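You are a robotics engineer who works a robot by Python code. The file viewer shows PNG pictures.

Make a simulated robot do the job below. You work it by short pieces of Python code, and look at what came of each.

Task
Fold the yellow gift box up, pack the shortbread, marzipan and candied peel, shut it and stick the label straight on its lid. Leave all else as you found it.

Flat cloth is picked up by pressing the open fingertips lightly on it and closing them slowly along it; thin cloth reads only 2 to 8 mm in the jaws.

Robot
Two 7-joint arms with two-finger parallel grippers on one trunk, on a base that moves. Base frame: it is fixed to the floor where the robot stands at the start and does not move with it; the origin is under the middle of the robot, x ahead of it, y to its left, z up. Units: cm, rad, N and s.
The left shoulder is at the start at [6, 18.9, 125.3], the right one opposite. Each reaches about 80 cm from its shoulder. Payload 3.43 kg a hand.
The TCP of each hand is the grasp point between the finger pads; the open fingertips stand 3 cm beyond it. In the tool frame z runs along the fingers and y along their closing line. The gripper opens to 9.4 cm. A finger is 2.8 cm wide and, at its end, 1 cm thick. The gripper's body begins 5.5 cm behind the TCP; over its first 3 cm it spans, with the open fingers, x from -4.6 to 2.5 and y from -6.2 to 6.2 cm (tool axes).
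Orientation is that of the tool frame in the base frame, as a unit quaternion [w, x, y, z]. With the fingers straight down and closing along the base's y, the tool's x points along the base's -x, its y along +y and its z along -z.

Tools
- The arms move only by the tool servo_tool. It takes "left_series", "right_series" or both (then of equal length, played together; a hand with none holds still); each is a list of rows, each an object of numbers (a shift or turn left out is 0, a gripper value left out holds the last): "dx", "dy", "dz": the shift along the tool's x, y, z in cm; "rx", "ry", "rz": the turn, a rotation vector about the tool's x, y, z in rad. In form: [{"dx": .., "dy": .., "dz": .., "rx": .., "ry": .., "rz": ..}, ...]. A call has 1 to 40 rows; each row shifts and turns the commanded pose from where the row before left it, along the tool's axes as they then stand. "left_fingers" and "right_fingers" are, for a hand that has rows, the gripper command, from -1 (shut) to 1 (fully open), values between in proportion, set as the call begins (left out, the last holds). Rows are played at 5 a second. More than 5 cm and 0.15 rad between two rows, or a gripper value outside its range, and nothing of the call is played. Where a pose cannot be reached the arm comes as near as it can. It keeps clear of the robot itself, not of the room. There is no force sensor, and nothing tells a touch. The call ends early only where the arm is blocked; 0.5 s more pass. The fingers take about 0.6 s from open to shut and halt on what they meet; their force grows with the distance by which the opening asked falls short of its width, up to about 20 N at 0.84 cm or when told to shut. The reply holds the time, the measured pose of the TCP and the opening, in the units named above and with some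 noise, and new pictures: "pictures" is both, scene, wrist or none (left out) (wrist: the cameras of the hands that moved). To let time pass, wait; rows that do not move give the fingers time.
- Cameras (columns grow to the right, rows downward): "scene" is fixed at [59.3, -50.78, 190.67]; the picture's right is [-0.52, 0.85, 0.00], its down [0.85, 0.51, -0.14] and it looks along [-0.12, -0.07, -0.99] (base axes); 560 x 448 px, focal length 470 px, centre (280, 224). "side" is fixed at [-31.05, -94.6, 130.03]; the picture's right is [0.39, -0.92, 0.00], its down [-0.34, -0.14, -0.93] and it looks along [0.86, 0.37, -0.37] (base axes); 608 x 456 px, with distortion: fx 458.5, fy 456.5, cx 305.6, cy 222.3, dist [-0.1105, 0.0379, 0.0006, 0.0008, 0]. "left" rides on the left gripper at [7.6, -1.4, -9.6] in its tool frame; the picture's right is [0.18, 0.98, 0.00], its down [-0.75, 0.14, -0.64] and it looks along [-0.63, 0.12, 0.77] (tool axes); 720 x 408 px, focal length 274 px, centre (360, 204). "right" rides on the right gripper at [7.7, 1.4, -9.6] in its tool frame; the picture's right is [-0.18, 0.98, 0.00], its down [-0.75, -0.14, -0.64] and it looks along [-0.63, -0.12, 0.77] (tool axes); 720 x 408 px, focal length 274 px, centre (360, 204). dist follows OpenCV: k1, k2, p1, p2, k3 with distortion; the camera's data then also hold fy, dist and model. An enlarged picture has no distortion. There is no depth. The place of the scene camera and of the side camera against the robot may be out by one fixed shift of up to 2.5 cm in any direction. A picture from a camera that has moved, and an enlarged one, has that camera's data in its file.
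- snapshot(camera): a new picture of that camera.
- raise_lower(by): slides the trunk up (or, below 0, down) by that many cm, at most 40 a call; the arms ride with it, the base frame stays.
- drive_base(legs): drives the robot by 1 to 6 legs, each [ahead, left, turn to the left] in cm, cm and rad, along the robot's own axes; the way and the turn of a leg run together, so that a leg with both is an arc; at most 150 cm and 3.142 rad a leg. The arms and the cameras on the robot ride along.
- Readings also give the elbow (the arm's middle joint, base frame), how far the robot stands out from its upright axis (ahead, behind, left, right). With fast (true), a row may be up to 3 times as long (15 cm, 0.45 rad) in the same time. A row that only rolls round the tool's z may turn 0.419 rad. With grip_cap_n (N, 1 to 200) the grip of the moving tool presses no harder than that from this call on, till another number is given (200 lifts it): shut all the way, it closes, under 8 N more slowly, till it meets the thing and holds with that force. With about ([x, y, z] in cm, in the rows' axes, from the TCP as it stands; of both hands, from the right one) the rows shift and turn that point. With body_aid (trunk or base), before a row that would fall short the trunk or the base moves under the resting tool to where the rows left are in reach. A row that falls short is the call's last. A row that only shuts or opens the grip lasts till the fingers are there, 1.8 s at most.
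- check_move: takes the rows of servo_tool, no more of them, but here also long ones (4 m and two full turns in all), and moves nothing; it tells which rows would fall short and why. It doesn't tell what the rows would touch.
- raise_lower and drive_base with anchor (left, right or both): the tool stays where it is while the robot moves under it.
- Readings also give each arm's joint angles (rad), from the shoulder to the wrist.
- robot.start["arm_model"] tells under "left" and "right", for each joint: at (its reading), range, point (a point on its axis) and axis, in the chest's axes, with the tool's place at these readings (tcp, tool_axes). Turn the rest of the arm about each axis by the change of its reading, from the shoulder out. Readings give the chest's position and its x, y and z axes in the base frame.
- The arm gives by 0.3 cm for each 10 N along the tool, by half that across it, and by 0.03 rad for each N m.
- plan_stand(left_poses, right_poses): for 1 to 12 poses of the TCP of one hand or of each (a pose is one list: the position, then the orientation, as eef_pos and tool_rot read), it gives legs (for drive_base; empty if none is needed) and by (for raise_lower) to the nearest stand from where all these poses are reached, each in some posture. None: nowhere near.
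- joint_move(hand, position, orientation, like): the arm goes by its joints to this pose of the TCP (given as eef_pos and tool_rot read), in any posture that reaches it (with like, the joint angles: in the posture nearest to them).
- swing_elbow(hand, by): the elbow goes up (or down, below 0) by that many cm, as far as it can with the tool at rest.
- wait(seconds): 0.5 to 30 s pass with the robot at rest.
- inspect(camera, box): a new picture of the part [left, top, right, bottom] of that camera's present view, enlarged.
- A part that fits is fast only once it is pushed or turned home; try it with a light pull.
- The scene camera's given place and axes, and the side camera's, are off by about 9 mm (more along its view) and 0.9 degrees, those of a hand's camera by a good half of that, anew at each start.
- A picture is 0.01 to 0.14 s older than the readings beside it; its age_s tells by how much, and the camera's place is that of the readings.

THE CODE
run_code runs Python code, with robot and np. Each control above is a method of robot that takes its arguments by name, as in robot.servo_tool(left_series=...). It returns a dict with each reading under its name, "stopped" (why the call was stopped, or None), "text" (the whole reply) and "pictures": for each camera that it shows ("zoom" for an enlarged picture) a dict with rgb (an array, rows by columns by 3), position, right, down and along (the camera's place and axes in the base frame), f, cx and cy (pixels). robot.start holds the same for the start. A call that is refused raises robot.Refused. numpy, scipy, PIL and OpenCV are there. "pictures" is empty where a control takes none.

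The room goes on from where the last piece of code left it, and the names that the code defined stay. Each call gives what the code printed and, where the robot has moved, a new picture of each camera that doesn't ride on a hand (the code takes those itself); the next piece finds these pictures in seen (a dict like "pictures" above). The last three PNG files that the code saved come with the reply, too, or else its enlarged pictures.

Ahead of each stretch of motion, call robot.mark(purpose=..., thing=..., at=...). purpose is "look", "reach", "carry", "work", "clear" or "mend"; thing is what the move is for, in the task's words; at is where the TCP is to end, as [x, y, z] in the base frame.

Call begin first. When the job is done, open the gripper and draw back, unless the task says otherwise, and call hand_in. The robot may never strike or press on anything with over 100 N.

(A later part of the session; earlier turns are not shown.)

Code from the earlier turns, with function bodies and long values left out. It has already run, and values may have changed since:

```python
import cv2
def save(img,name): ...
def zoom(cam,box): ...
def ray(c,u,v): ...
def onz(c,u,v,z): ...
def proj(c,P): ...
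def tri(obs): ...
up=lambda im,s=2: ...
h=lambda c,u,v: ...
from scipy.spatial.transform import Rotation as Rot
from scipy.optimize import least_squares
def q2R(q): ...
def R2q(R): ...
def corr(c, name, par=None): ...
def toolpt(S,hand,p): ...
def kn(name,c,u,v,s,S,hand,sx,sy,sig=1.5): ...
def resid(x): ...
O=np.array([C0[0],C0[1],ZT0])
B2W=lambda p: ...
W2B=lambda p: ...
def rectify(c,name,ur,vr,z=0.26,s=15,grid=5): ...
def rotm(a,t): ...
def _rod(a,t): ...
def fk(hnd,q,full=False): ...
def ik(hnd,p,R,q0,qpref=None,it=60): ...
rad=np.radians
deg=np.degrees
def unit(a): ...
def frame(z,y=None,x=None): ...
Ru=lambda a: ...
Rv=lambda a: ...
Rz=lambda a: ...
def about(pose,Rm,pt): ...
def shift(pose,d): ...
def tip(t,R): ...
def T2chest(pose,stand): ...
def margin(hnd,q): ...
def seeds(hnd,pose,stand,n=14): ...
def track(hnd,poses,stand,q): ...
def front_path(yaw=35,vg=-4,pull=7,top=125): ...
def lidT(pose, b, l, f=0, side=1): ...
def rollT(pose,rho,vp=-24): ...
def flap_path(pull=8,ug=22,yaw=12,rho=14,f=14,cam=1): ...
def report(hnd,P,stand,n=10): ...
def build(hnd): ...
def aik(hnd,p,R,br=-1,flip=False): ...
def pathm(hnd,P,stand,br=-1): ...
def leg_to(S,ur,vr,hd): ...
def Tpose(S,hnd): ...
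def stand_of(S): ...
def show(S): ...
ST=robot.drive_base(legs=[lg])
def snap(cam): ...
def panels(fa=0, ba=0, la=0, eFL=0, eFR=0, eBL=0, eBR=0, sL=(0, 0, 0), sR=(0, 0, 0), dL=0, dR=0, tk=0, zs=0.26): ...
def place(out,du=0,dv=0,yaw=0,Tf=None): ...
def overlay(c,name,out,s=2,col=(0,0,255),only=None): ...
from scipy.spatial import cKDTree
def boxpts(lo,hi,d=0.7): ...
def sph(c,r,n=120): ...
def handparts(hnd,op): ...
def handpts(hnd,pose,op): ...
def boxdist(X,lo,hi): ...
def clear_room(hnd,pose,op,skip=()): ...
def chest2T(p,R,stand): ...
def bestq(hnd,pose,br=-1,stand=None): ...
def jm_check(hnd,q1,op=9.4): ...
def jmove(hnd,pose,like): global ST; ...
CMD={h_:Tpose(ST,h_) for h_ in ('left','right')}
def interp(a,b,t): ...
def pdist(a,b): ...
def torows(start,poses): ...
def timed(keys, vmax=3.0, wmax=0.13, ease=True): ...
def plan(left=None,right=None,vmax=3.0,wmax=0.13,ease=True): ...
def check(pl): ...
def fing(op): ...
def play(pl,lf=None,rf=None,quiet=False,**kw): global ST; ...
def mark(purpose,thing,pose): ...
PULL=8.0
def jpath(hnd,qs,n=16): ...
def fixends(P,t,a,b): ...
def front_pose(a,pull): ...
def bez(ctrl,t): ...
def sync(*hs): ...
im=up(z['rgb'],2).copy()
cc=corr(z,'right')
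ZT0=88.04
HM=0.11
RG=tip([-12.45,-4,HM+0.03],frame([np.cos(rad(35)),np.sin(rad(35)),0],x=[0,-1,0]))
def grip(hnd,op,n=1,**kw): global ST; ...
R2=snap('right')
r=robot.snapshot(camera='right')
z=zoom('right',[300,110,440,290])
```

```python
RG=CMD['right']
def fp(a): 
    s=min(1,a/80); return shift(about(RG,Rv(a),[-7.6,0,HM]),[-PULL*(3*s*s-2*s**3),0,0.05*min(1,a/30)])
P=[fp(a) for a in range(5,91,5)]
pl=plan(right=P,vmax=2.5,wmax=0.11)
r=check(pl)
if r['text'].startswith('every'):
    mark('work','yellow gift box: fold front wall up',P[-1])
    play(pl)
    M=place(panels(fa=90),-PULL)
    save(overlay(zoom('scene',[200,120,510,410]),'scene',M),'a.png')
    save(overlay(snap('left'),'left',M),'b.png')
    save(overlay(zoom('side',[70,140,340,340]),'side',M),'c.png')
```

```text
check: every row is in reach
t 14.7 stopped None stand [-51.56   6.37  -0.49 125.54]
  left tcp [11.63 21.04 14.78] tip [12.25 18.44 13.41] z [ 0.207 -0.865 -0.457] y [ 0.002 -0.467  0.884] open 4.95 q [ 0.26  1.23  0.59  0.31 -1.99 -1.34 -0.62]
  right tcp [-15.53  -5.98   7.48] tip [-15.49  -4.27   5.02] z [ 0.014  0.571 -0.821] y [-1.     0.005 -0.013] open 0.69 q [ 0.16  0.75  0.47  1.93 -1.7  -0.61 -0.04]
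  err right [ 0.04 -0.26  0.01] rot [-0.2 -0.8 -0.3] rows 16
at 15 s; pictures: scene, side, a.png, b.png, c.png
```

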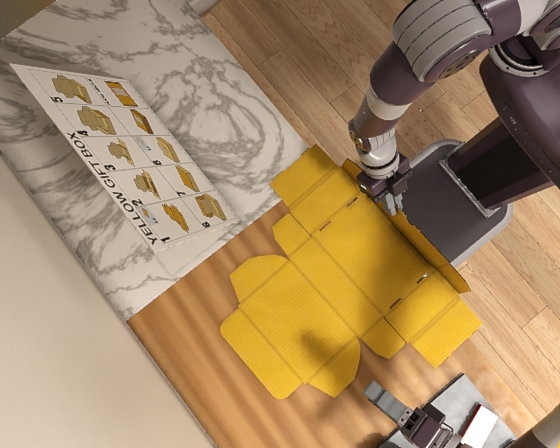

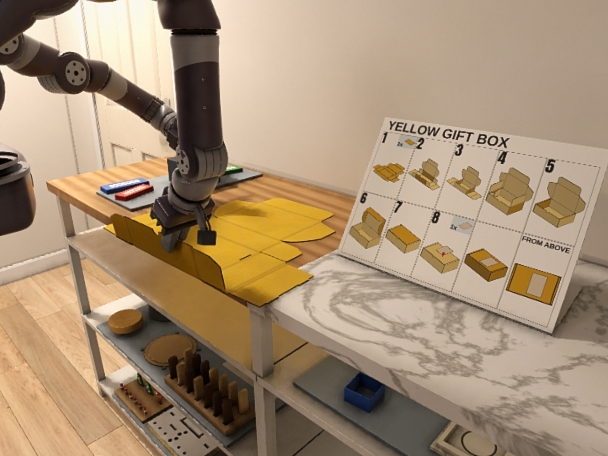

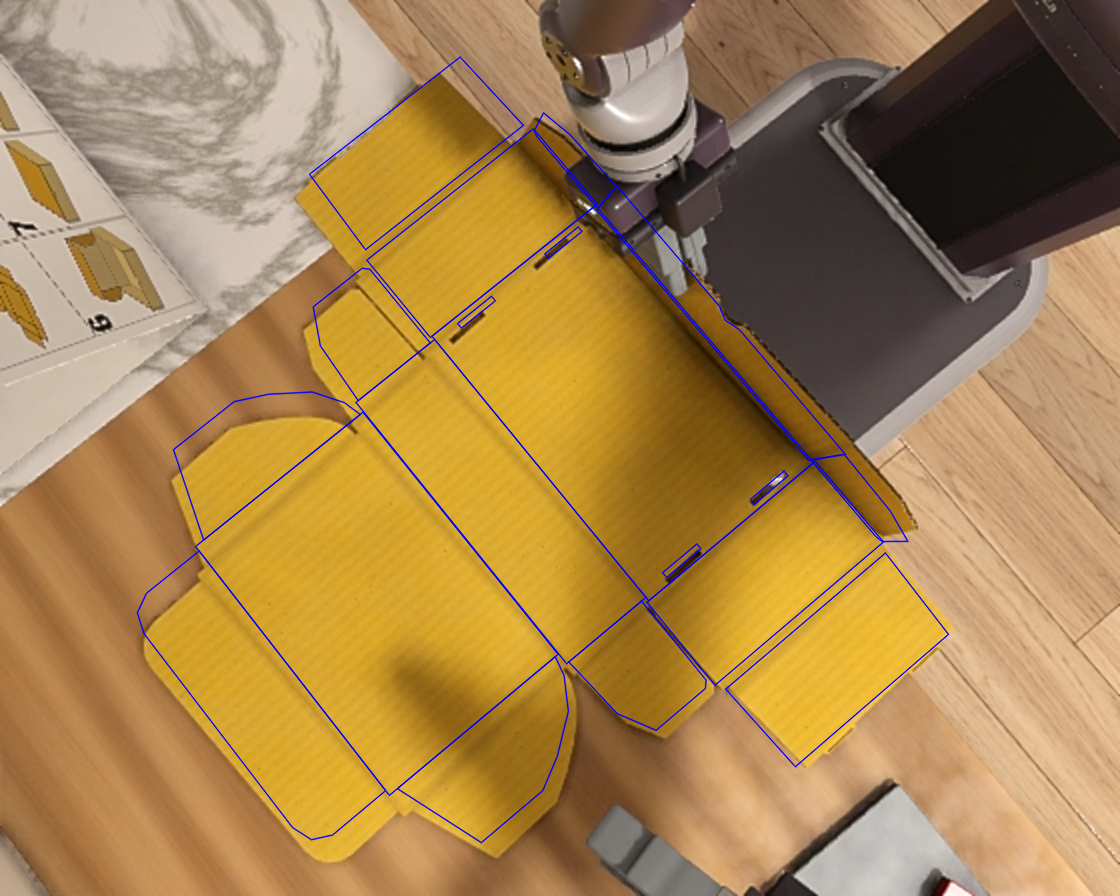

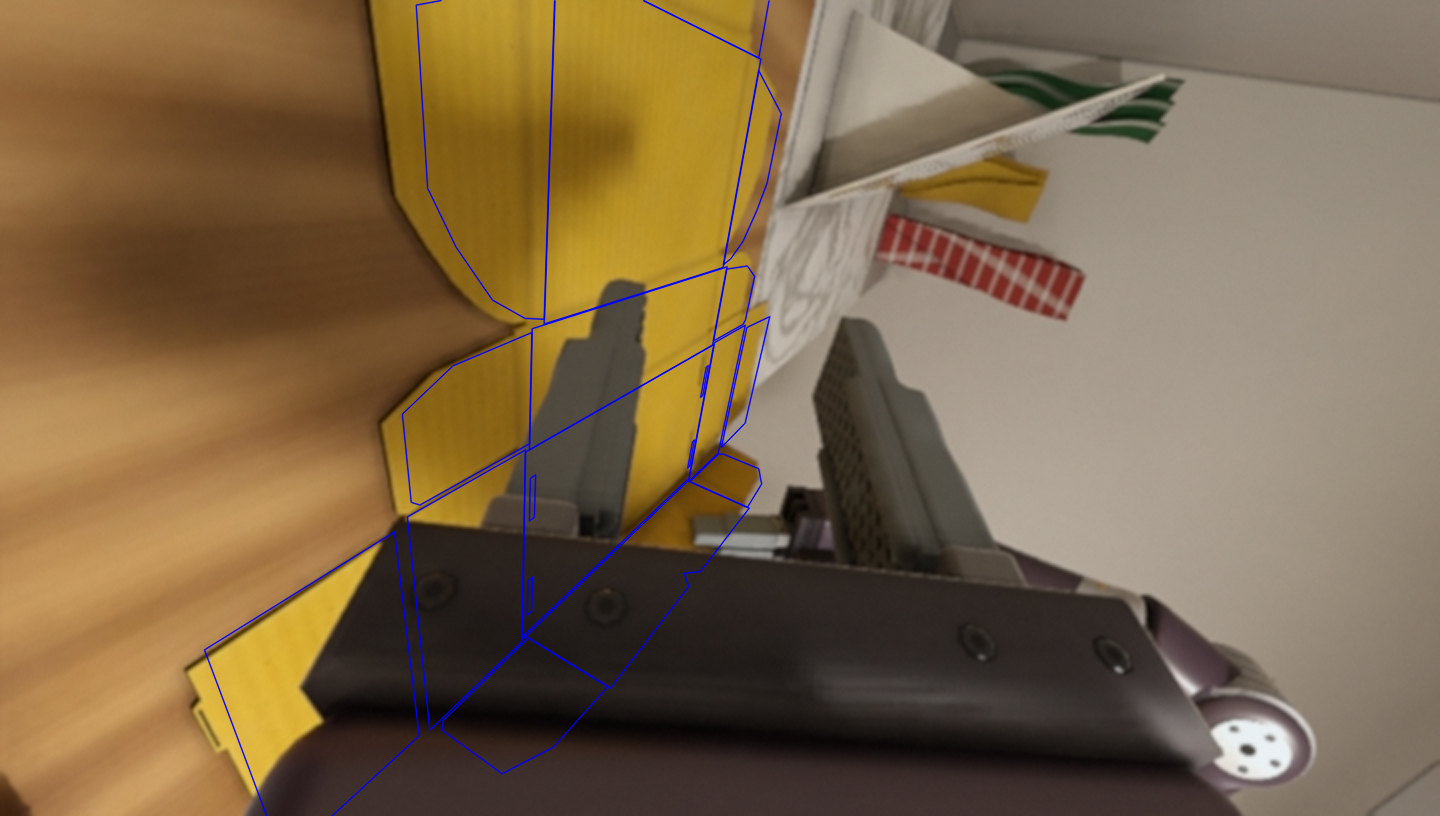

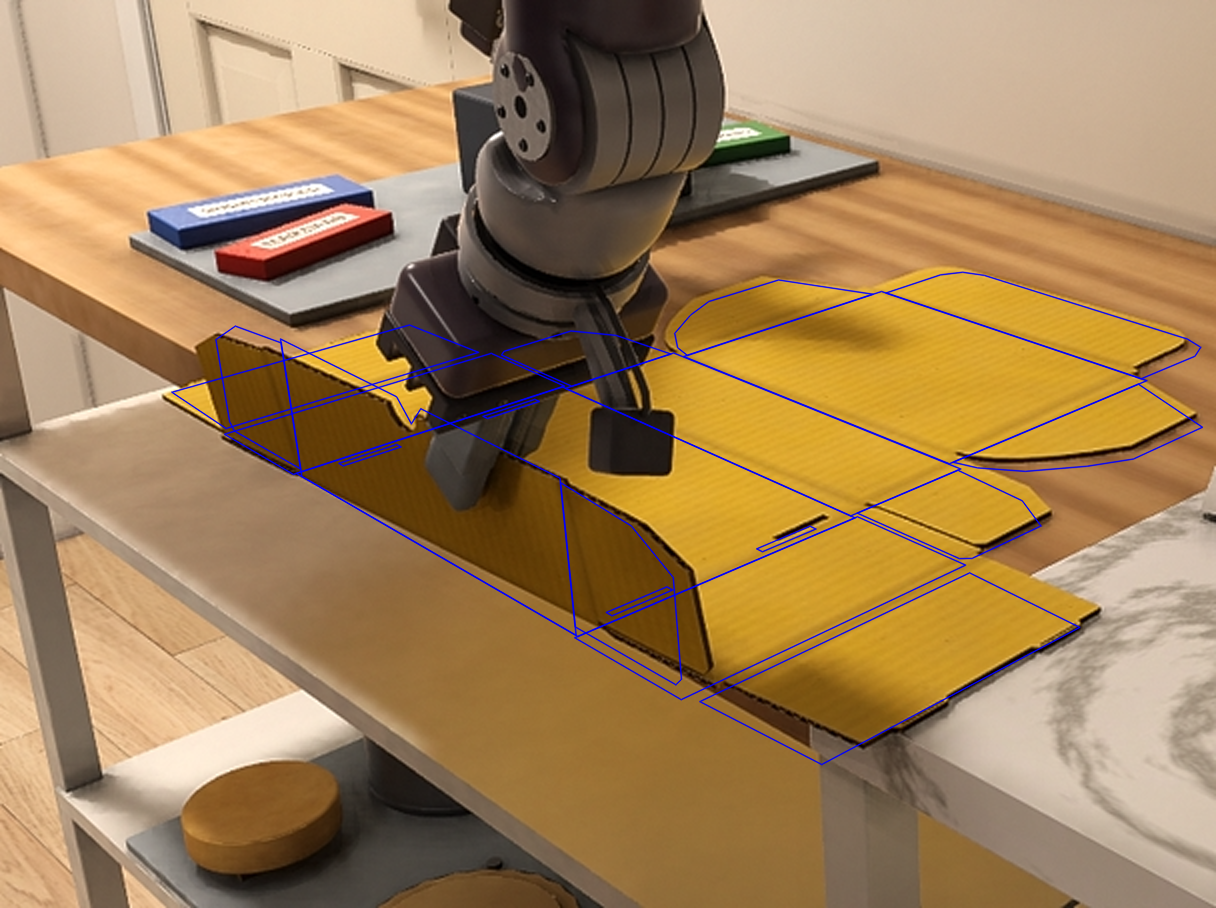

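```python
P=[fp(a) for a in range(95,131,5)]
pl=plan(right=P,vmax=2.5,wmax=0.11)
r=check(pl)
if r['text'].startswith('every'):
    mark('work','yellow gift box: crease front wall past upright',P[-1])
    play(pl)
    M=place(panels(fa=125),-PULL+0.4,0.3,2)
    save(overlay(zoom('side',[70,170,300,340]),'side',M),'a.png')
    P=[fp(a) for a in range(125,99,-5)]
    mark('work','yellow gift box: ease front wall back',P[-1])
    play(plan(right=P,vmax=2.5,wmax=0.11),rf=6.0)
    M=place(panels(fa=90),-PULL+0.4,0.3,2)
    save(overlay(zoom('scene',[200,120,510,410]),'scene',M),'b.png')
    save(overlay(zoom('side',[70,170,300,340]),'side',M),'c.png')
```

```text
check: every row is in reach
t 16.5 stopped None stand [-51.43   6.47  -0.49 125.56]
  left tcp [11.62 21.02 14.77] tip [12.25 18.43 13.4 ] z [ 0.207 -0.865 -0.457] y [ 0.002 -0.467  0.884] open 4.95 q [ 0.26  1.22  0.59  0.31 -1.99 -1.34 -0.62]
  right tcp [-10.8   -5.86   6.01] tip [-12.37  -4.16   4.1 ] z [-0.52   0.568 -0.638] y [-0.772  0.006  0.635] open 0.71 q [ 0.1   1.3   0.02  1.4  -2.57 -1.22  1.26]
  err right [ 0.07 -0.14  0.27] rot [-0.5 -0.6 -0. ] rows 8
t 18.2 stopped None stand [-51.43   6.48  -0.49 125.62]
  left tcp [11.57 21.02 14.92] tip [12.2  18.42 13.55] z [ 0.207 -0.865 -0.457] y [ 0.002 -0.467  0.884] open 4.95 q [ 0.26  1.23  0.59  0.31 -1.99 -1.34 -0.62]
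  right tcp [-14.38  -5.91   7.23] tip [-14.78  -4.19   4.8 ] z [-0.133  0.573 -0.809] y [-0.986  0.005  0.166] open 6.01 q [ 0.14  0.89  0.28  1.87 -2.06 -0.67  0.43]
  err right [-0.08 -0.19 -0.12] rot [-0.1 -0.5 -0.3] rows 6
at 18 s; pictures: scene, side, a.png, b.png, c.png
```

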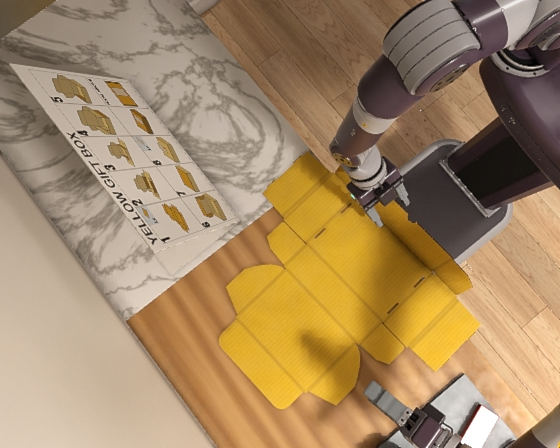

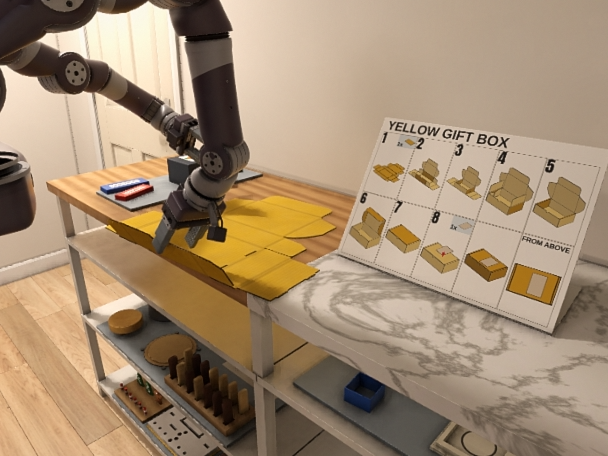

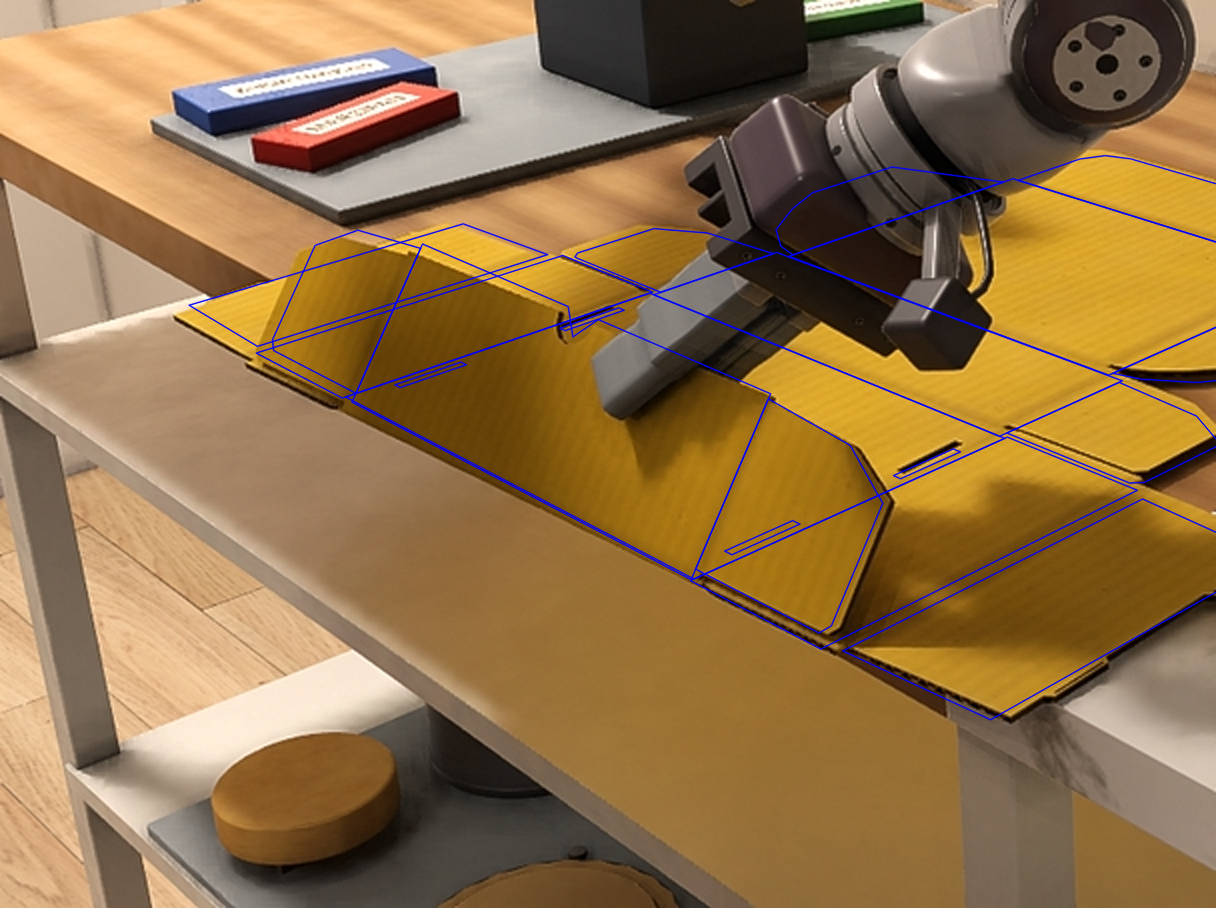

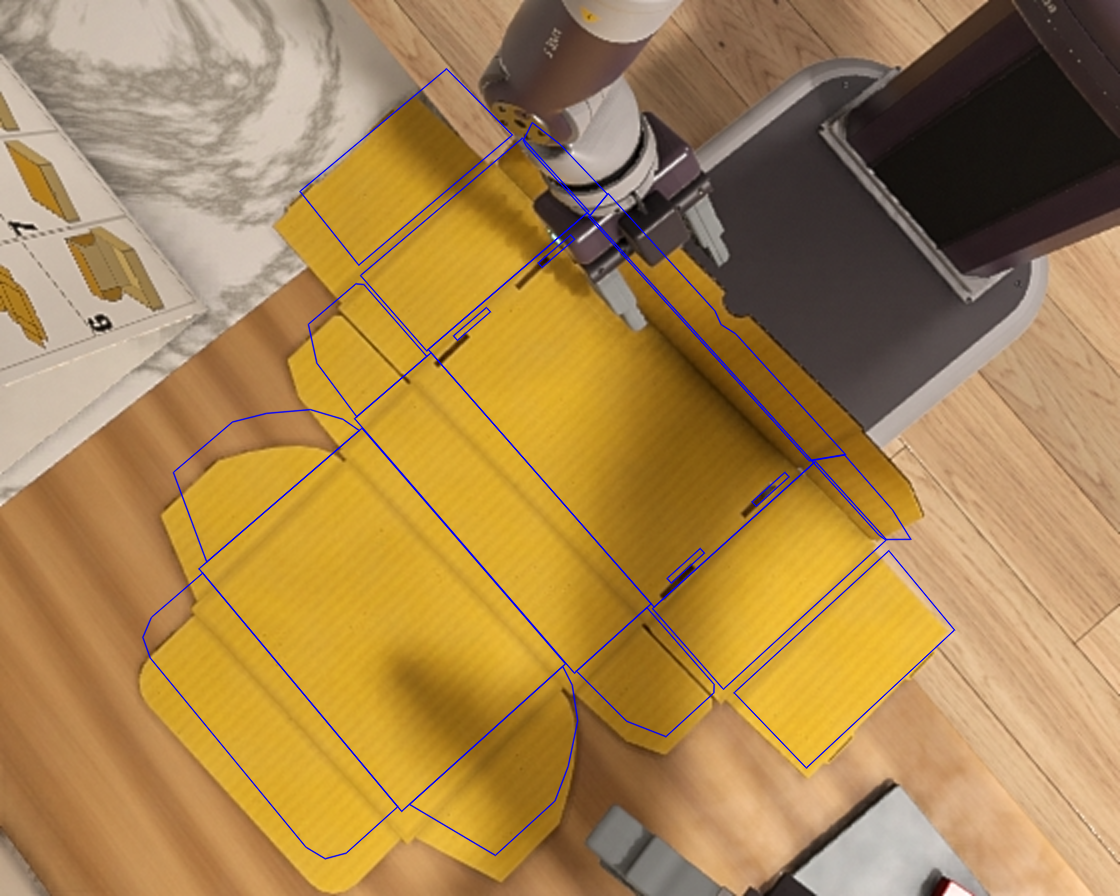

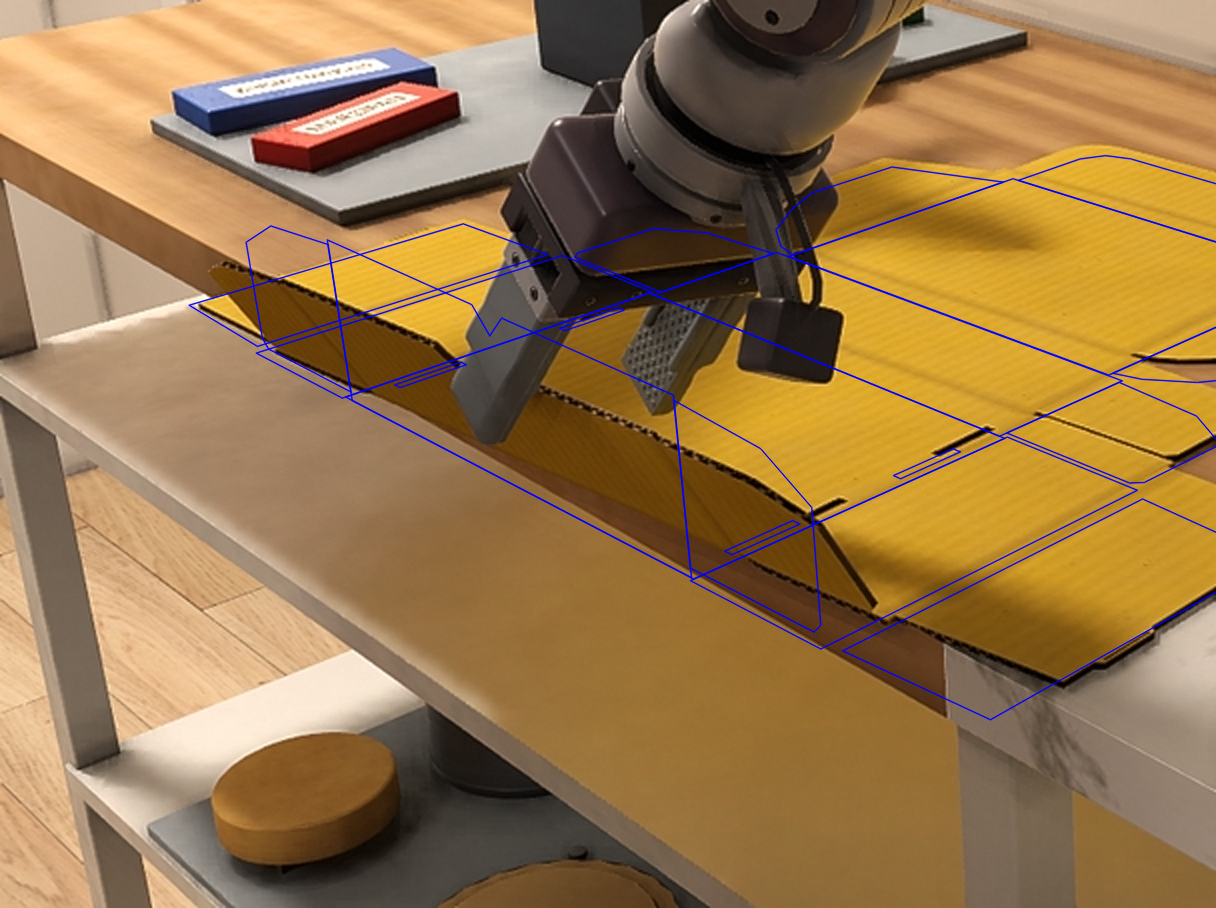

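```python
def model(par):
    a=dict(par); g=lambda k:a.get(k,0)
    M=panels(fa=g('fa'),ba=g('ba'),la=g('la'),eFL=g('eFL'),eFR=g('eFR'),eBL=g('eBL'),eBR=g('eBR'),sL=(g('sL1'),g('sL2'),g('sL3')),sR=(g('sR1'),g('sR2'),g('sR3')),dL=g('dL'),dR=g('dR'),tk=g('tk'))
    Rm=Rz(g('yaw'))@Ru(g('roll'))@Rv(g('pitch'))
    return {k:X@Rm.T+[g('du'),g('dv'),g('dz')] for k,X in M.items()}
def fitm(par,free,obs,verbose=True):
    # obs: (camname,pic,panel,index or 'c',u,v) in pixels of the 2x picture
    def res(x):
        M=model({**par,**dict(zip(free,x))}); r=[]
        for n,c,k,i,u,v in obs:
            P=M[k].mean(0) if i=='c' else M[k][i]
            r+=list(proj(corr(c,n),B2W(P))[0]*2-[u,v])
        return np.r_[r,(x-np.array([par.get(k,0) for k in free]))*0.01]
    s=least_squares(res,[par.get(k,0) for k in free]); out={**par,**{k:round(float(a),2) for k,a in zip(free,s.x)}}
    if verbose: print(out); print('res',s.fun[:2*len(obs)].round(0))
    return out
A=zoom('scene',[200,120,510,410]); Bz=zoom('side',[70,170,300,340])
obs=[('scene',A,'slotR1','c',452,350),('scene',A,'slotR-1','c',533,272),('scene',A,'slotL1','c',677,582),('scene',A,'slotL-1','c',758,501),('scene',A,'inR',2,273,226),('scene',A,'inL',2,808,777),
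('scene',A,'dustR',5,162,516),('scene',A,'dustL',5,502,881),('scene',A,'eFL',3,922,516),('scene',A,'eFL',4,912,484),('side',Bz,'eFR',2,875,604),('side',Bz,'eFR',3,820,525),('side',Bz,'eFL',3,208,277),('side',Bz,'eFL',4,222,263)]
PAR=fitm(dict(du=-6,fa=55),['du','dv','yaw','fa'],obs)
save(overlay(Bz,'side',model(PAR)),'a.png')
r=snap('right'); save(up(r['rgb']),'b.png')
```

```text
{'du': -5.89, 'fa': 59.53, 'dv': 0.6, 'yaw': 5.02}
res [-0. -0. -0.  0.  1. -1.  1. -1. -0. -0.  1.  1. -2. -1.  1.  2.  2.  1.
 -1. -3.  1. -1. -0.  3.  1. -6. -1.  0.]
at 18 s; pictures: a.png, b.png
```

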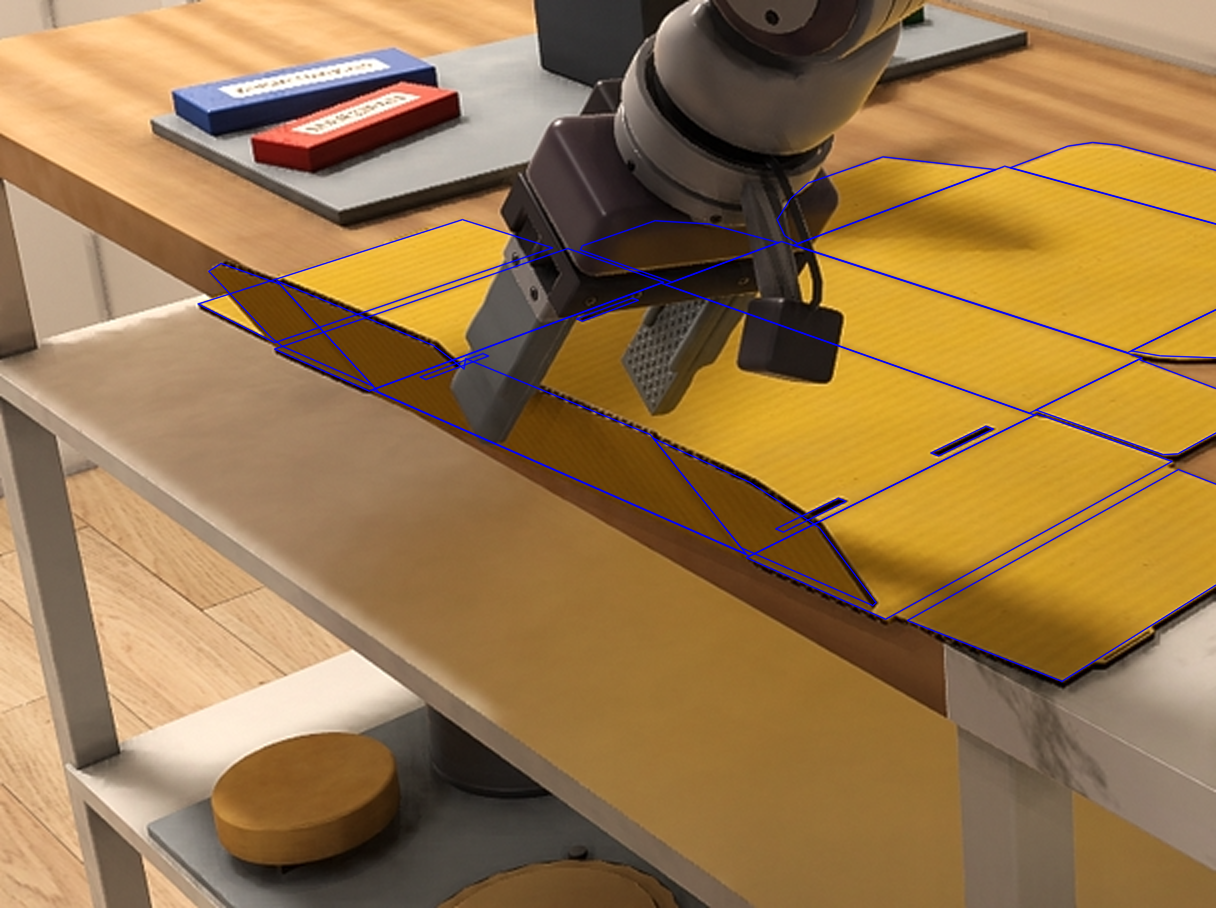

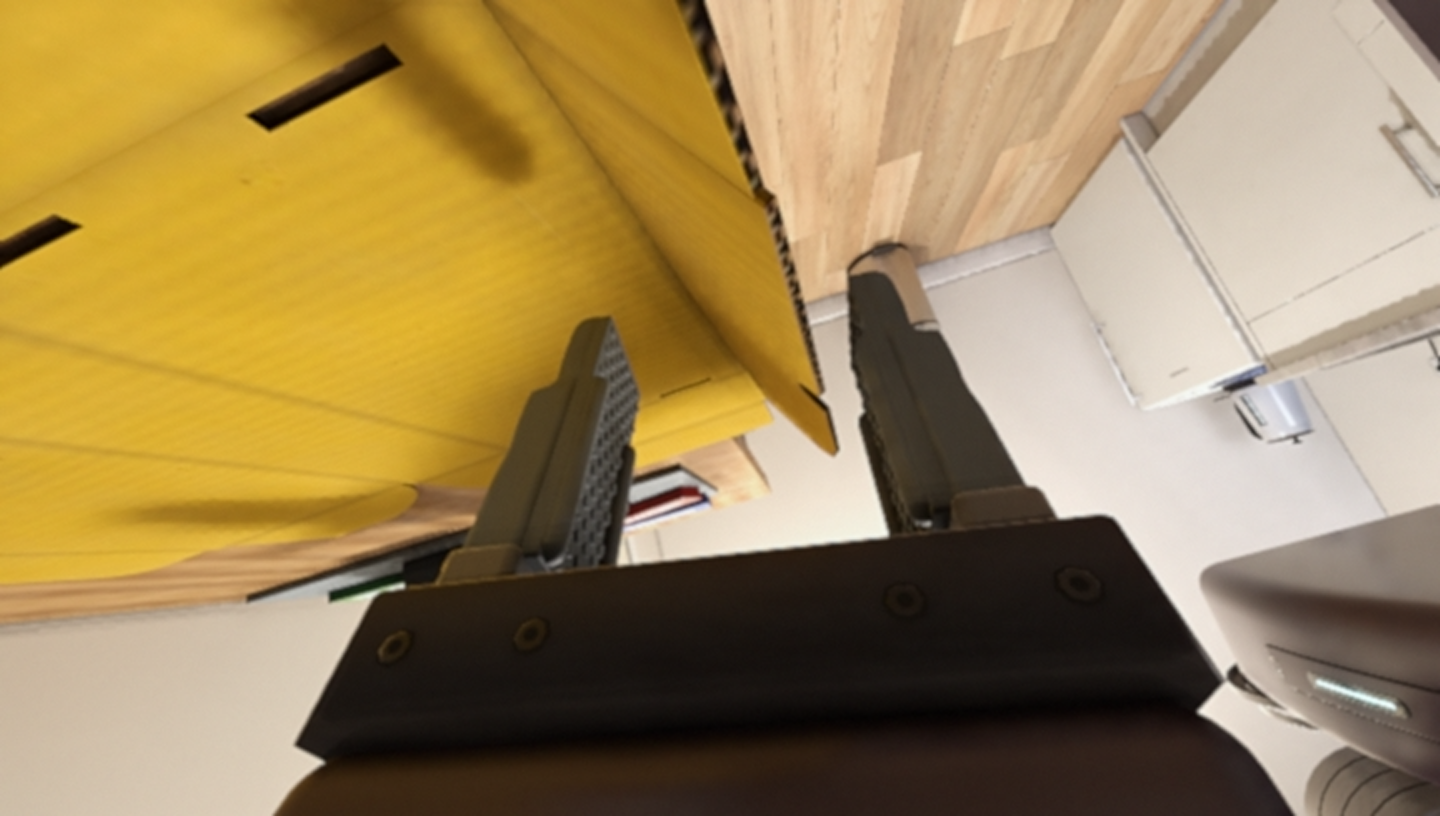

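```python
from matplotlib.path import Path as MPath
def panelpts(M,d=0.45):
    out={}
    for k,X in M.items():
        if k.startswith('slot'): continue
        c=X.mean(0); _,_,Vt=np.linalg.svd(X-c); Y=(X-c)@Vt[:2].T
        g=np.stack(np.meshgrid(np.arange(Y[:,0].min(),Y[:,0].max(),d),np.arange(Y[:,1].min(),Y[:,1].max(),d)),-1).reshape(-1,2)
        g=g[MPath(Y).contains_points(g)]
        e=np.vstack([a+(b-a)*np.linspace(0,1,int(np.linalg.norm(b-a)/0.25)+2)[:,None] for a,b in zip(X,np.roll(X,-1,0))])
        out[k]=np.vstack([c+g@Vt[:2],e])
    return out
def clear_box(hnd,pose,op,M,skip=(),n=3):
    PP=panelpts(M); H=handpts(hnd,pose,op); r=[]
    for k,X in H.items():
        t=cKDTree(X)
        for j,Y in PP.items():
            if (k,j) in skip or (k[0]=='f' and k!='flange' and ('f',j) in skip): continue
            r.append((round(float(t.query(Y)[0].min()),1),k,j))
    return sorted(r)[:n]
def clear_hands(pl_,ol,pr_,or_):
    A=handpts('left',pl_,ol);B=handpts('right',pr_,or_)
    return min((round(float(cKDTree(X).query(Y)[0].min()),1),a,b) for a,X in A.items() for b,Y in B.items())
def bx(pose,par=None):
    par=par or PAR; Rm=Rz(par.get('yaw',0)); return (Rm@pose[0]+[par['du'],par['dv'],0],Rm@pose[1])
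def at(local,point,R): return (np.asarray(point,float)-R@np.asarray(local,float),R)  # pose that puts a tool point at a place
RLh=frame([0,-np.cos(rad(48)),-np.sin(rad(48))],x=[1,0,0])
print(RLh.round(2))
Lh=bx(at([0,-1.15,2.9],[3.2,0.8,0.22],RLh))
R35=frame([0,np.sin(rad(35)),-np.cos(rad(35))],y=[-1,0,0]); print(R35.round(2))
def fpush(a):
    if a<=90: pt=[-7.6-7.15*np.cos(rad(a))-0.2,-5,HM+7.15*np.sin(rad(a))-1.5]
    else: pt=[-7.6-5.75*np.cos(rad(a))-0.11*np.sin(rad(a)),-5,HM+5.75*np.sin(rad(a))-0.11*np.cos(rad(a))]
    return bx(at([1.3,4.7,3.0],pt,R35))
for a in (60,75,90,110,130,150,163):
    M=model({**PAR,'fa':a}); print(a,fpush(a)[0].round(1),'R',clear_box('right',fpush(a),9.4,M,n=2),'L',clear_box('left',Lh,0.45,M,skip=[('f','base')],n=2),clear_hands(Lh,0.45,fpush(a),9.4))
print(clear_room('left',Lh,.45,skip=[('fm','table'),('fp','table')]),bestq('left',Lh)[1],bestq('right',fpush(163))[1],CMD['right'][0])
```

```text
Traceback (most recent call last):
  File "code27", line 2, in <module>
    from matplotlib.path import Path as MPath
ModuleNotFoundError: No module named 'matplotlib'
at 18 s; pictures: none, as the robot has not moved
```

```python
def panelpts(M,d=0.45):
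    out={}
    for k,X in M.items():
        if k.startswith('slot'): continue
        c=X.mean(0); _,_,Vt=np.linalg.svd(X-c); Y=(X-c)@Vt[:2].T
        g=np.stack(np.meshgrid(np.arange(Y[:,0].min(),Y[:,0].max(),d),np.arange(Y[:,1].min(),Y[:,1].max(),d)),-1).reshape(-1,2)
        Yc=Y.astype(np.float32); g=g[[cv2.pointPolygonTest(Yc,(float(a),float(b)),False)>0 for a,b in g]]
        e=np.vstack([a+(b-a)*np.linspace(0,1,int(np.linalg.norm(b-a)/0.25)+2)[:,None] for a,b in zip(X,np.roll(X,-1,0))])
        out[k]=np.vstack([c+g@Vt[:2],e])
    return out
def clear_box(hnd,pose,op,M,skip=(),n=3):
    PP=panelpts(M); H=handpts(hnd,pose,op); r=[]
    for k,X in H.items():
        t=cKDTree(X)
        for j,Y in PP.items():
            if (k,j) in skip or (k in('fp','fm') and ('f',j) in skip): continue
            r.append((round(float(t.query(Y)[0].min()),1),k,j))
    return sorted(r)[:n]
def clear_hands(pl_,ol,pr_,or_):
    A=handpts('left',pl_,ol);B=handpts('right',pr_,or_)
    return min((round(float(cKDTree(X).query(Y)[0].min()),1),a,b) for a,X in A.items() for b,Y in B.items())
def bx(pose,par=None):
    par=par or PAR; Rm=Rz(par.get('yaw',0)); return (Rm@pose[0]+[par['du'],par['dv'],0],Rm@pose[1])
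def at(local,point,R): return (np.asarray(point,float)-R@np.asarray(local,float),R)  # pose that puts a tool point at a place
RLh=frame([0,-np.cos(rad(48)),-np.sin(rad(48))],x=[1,0,0])
print(RLh.round(2))
Lh=bx(at([0,-1.15,2.9],[3.2,0.8,0.22],RLh))
R35=frame([0,np.sin(rad(35)),-np.cos(rad(35))],y=[-1,0,0]); print(R35.round(2))
def fpush(a):
    if a<=90: pt=[-7.6-7.15*np.cos(rad(a))-0.2,-5,HM+7.15*np.sin(rad(a))-1.5]
    else: pt=[-7.6-5.75*np.cos(rad(a))-0.11*np.sin(rad(a)),-5,HM+5.75*np.sin(rad(a))-0.11*np.cos(rad(a))]
    return bx(at([1.3,4.7,3.0],pt,R35))
for a in (60,75,90,110,130,150,163):
    M=model({**PAR,'fa':a}); print(a,fpush(a)[0].round(1),'R',clear_box('right',fpush(a),9.4,M,n=2),'L',clear_box('left',Lh,0.45,M,skip=[('f','base')],n=2),clear_hands(Lh,0.45,fpush(a),9.4))
print(clear_room('left',Lh,.45,skip=[('fm','table'),('fp','table')]),bestq('left',Lh)[1],bestq('right',fpush(163))[1],CMD['right'][0])
```

```text
[[ 1.    0.    0.  ]
 [ 0.   -0.74 -0.67]
 [ 0.    0.67 -0.74]]
[[-0.   -1.    0.  ]
 [-0.82  0.    0.57]
 [-0.57  0.   -0.82]]
60 [-12.   -5.6   8. ] R [(0.3, 'fp', 'front'), (4.5, 'fm', 'base')] L [(3.0, 'fm', 'back'), (3.1, 'fp', 'back')] (4.8, 'fp', 'fm')
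75 [-10.3  -5.5   8.7] R [(0.3, 'fp', 'front'), (4.5, 'fp', 'eFR')] L [(3.0, 'fm', 'back'), (3.1, 'fp', 'back')] (4.5, 'fp', 'fm')
90 [-8.5 -5.3  9. ] R [(0.3, 'fp', 'front'), (4.5, 'fp', 'eFR')] L [(3.0, 'fm', 'back'), (3.1, 'fp', 'back')] (4.5, 'fp', 'fm')
110 [-6.4 -5.1  8.8] R [(0.2, 'fp', 'front'), (4.7, 'fp', 'eFR')] L [(3.0, 'cube', 'front'), (3.0, 'fm', 'back')] (4.4, 'fp', 'fm')
130 [-4.7 -5.   7.8] R [(0.2, 'fp', 'front'), (4.3, 'fm', 'base')] L [(1.5, 'cube', 'front'), (3.0, 'fm', 'back')] (3.8, 'fp', 'fm')
150 [-3.4 -4.9  6.3] R [(0.2, 'fp', 'front'), (2.8, 'fm', 'back')] L [(2.1, 'body', 'front'), (2.8, 'body', 'eFL')] (3.8, 'fp', 'fm')
163 [-2.8 -4.8  5.1] R [(0.2, 'fp', 'front'), (1.6, 'fm', 'back')] L [(2.1, 'body', 'front'), (2.5, 'fm', 'front')] (3.6, 'fp', 'fm')
(3.69, 'body', 'table') 0.8421901570374979 0.5979621794097367 [-14.30152933  -5.72072931   7.35123001]
at 18 s; pictures: none, as the robot has not moved
```

```python
sync()
Lp=shift(Lh,[0,0,-0.15]); Rs=shift(fpush(60),[-0.5,0,0])
L1_=interp(CMD['left'],shift(Lh,[0,0.5,5]),0.6); L2_=shift(Lh,[0,0.2,2.0]); L3_=shift(Lh,[0,0,0.5])
pl=plan(left=[L1_,L2_,L3_,Lp],right=[interp(CMD['right'],Rs,0.5),Rs,Rs,Rs],vmax=[4,3.5,1.5,0.6])
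r=check(pl)
if r['text'].startswith('every'):
    mark('reach','yellow gift box: hold base down',Lp)
    play(pl,lf=0,rf=9.4)
    save(overlay(zoom('side',[70,120,340,340]),'side',model(PAR)),'a.png')
```

```text
check: every row is in reach
t 20.8 stopped None stand [-51.54   6.39  -0.49 125.09]
  left tcp [-2.77  2.77  3.02] tip [-2.59  0.77  0.8 ] z [ 0.06  -0.669 -0.741] y [ 0.057 -0.739  0.671] open 0.0 q [-0.2   0.78  1.17  0.61 -1.92 -0.75 -0.72]
  right tcp [-12.65  -5.46   8.13] tip [-12.8   -3.74   5.68] z [-0.049  0.574 -0.817] y [-0.996 -0.084  0.   ] open 9.38 q [ 0.13  0.82  0.32  1.87 -1.96 -0.65  0.21]
  err left [0.1  0.01 0.03] rot [-0.1 -0.4 -0.3] rows 11
  err right [-0.11  0.16  0.12] rot [ 0.2  0.  -0.2] rows 11
at 21 s; pictures: scene, side, a.png
```

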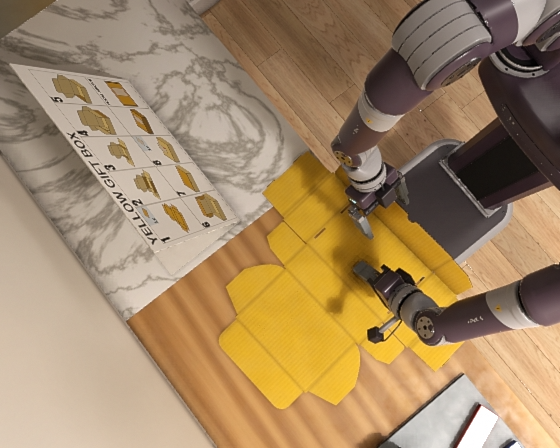

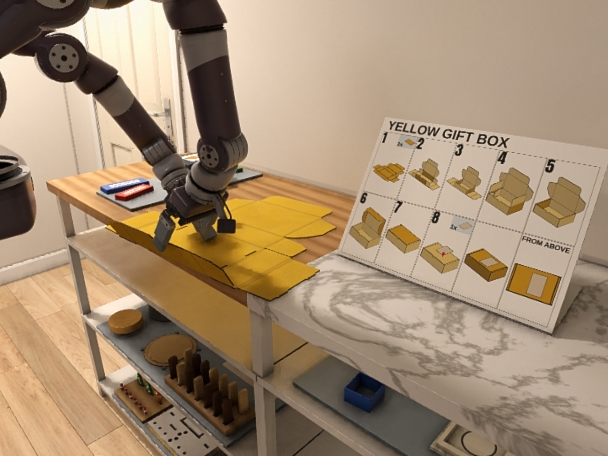

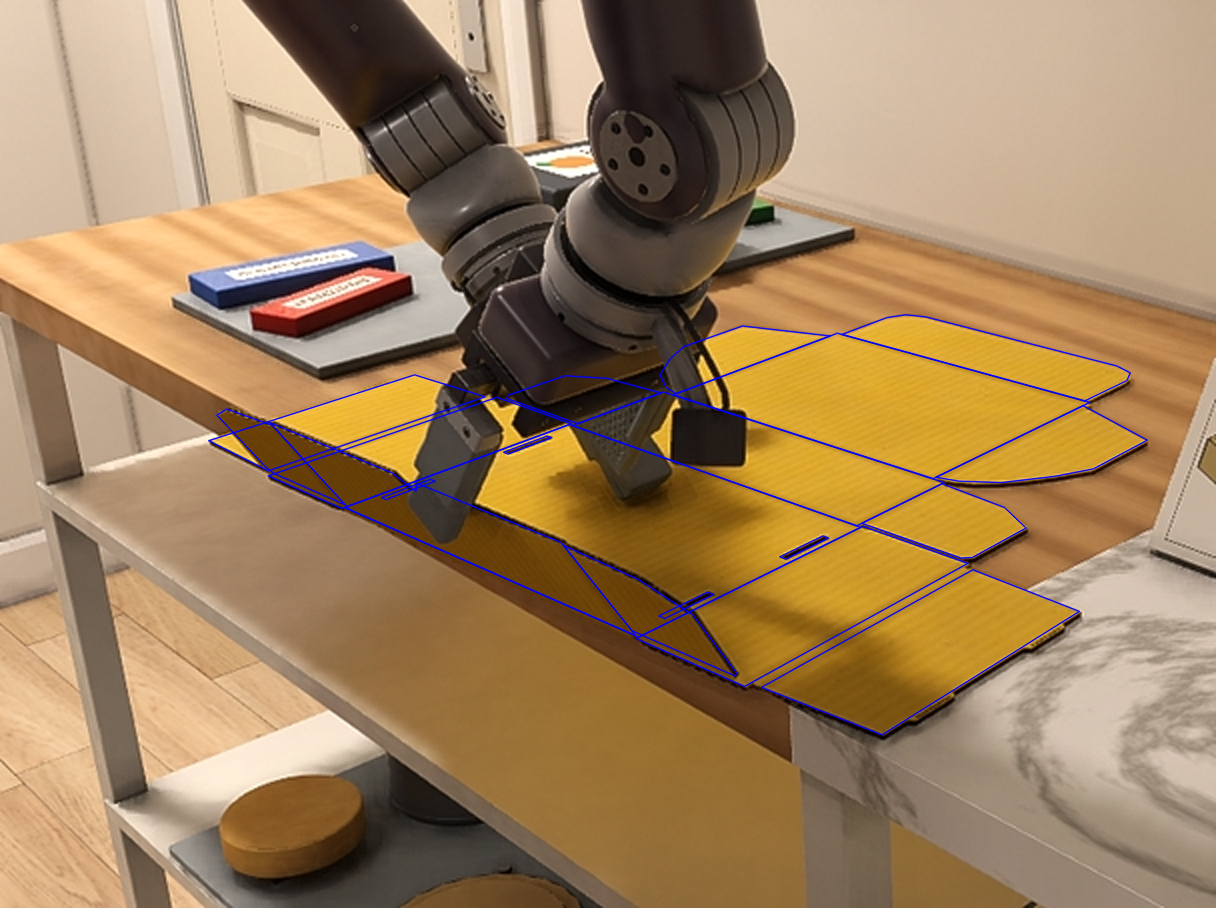

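```python
mark('work','yellow gift box: hold base down',shift(CMD['left'],[0,0,-0.3]))
play(plan(left=[shift(CMD['left'],[0,0,-0.3])],vmax=0.3,ease=False))
print(CMD['left'][0])
```

```text
t 21.3 stopped None stand [-51.73   6.35  -0.49 125.13]
  left tcp [-2.81  2.89  3.08] tip [-2.62  0.87  0.86] z [ 0.062 -0.671 -0.739] y [ 0.059 -0.736  0.674] open 0.0 q [-0.2   0.79  1.17  0.61 -1.92 -0.76 -0.72]
  right tcp [-12.66  -5.43   8.16] tip [-12.81  -3.71   5.71] z [-0.049  0.574 -0.817] y [-0.996 -0.084  0.   ] open 9.38 q [ 0.13  0.82  0.32  1.87 -1.96 -0.65  0.21]
  err left [0.06 0.13 0.39] rot [-0.3 -0.4 -0.1] rows 2
[-2.86729401  2.75863957  2.69462019]
at 21 s; pictures: scene, side
```

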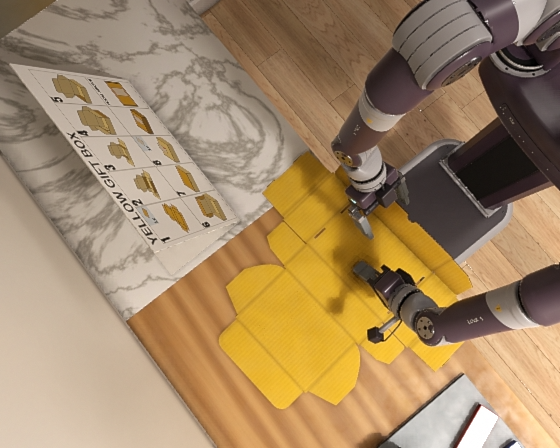

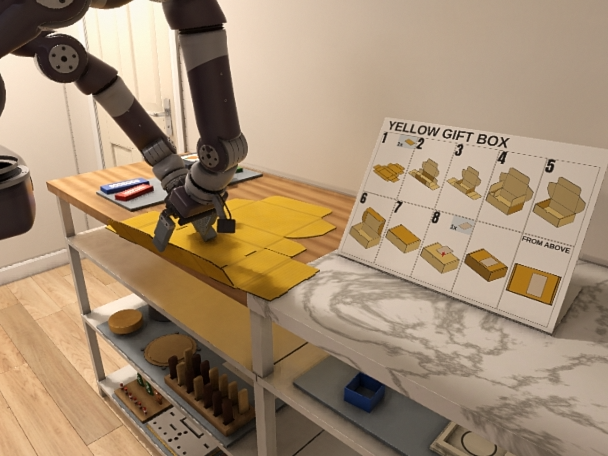

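```python
P=[fpush(a) for a in list(range(60,161,10))+[163]]
pl=plan(right=P,vmax=[1.5]*9+[1.0,0.8,0.6])
r=check(pl)
if r['text'].startswith('every'):
    mark('work','yellow gift box: crease front wall',P[-1])
    play(pl)
    M=model({**PAR,'fa':163})
    save(overlay(zoom('side',[100,170,300,320]),'side',M),'a.png')
    save(overlay(snap('right'),'right',M),'b.png')
    save(overlay(zoom('scene',[250,130,500,380]),'scene',M),'c.png')
```

```text
check: every row is in reach
t 24.0 stopped None stand [-51.94   6.33  -0.49 125.05]
  left tcp [-2.8   2.89  3.09] tip [-2.6   0.88  0.87] z [ 0.066 -0.67  -0.739] y [ 0.055 -0.737  0.673] open 0.0 q [-0.2   0.8   1.16  0.6  -1.92 -0.75 -0.72]
  right tcp [-3.28 -4.82  6.05] tip [-3.55 -3.1   3.61] z [-0.088  0.574 -0.814] y [-0.995 -0.087  0.046] open 9.39 q [ 0.08  1.12  0.12  1.48 -2.26 -0.82  0.66]
  err right [-0.44 -0.01  0.95] rot [ 0.2  2.7 -0. ] rows 11
at 25 s; pictures: scene, side, a.png, b.png, c.png
```

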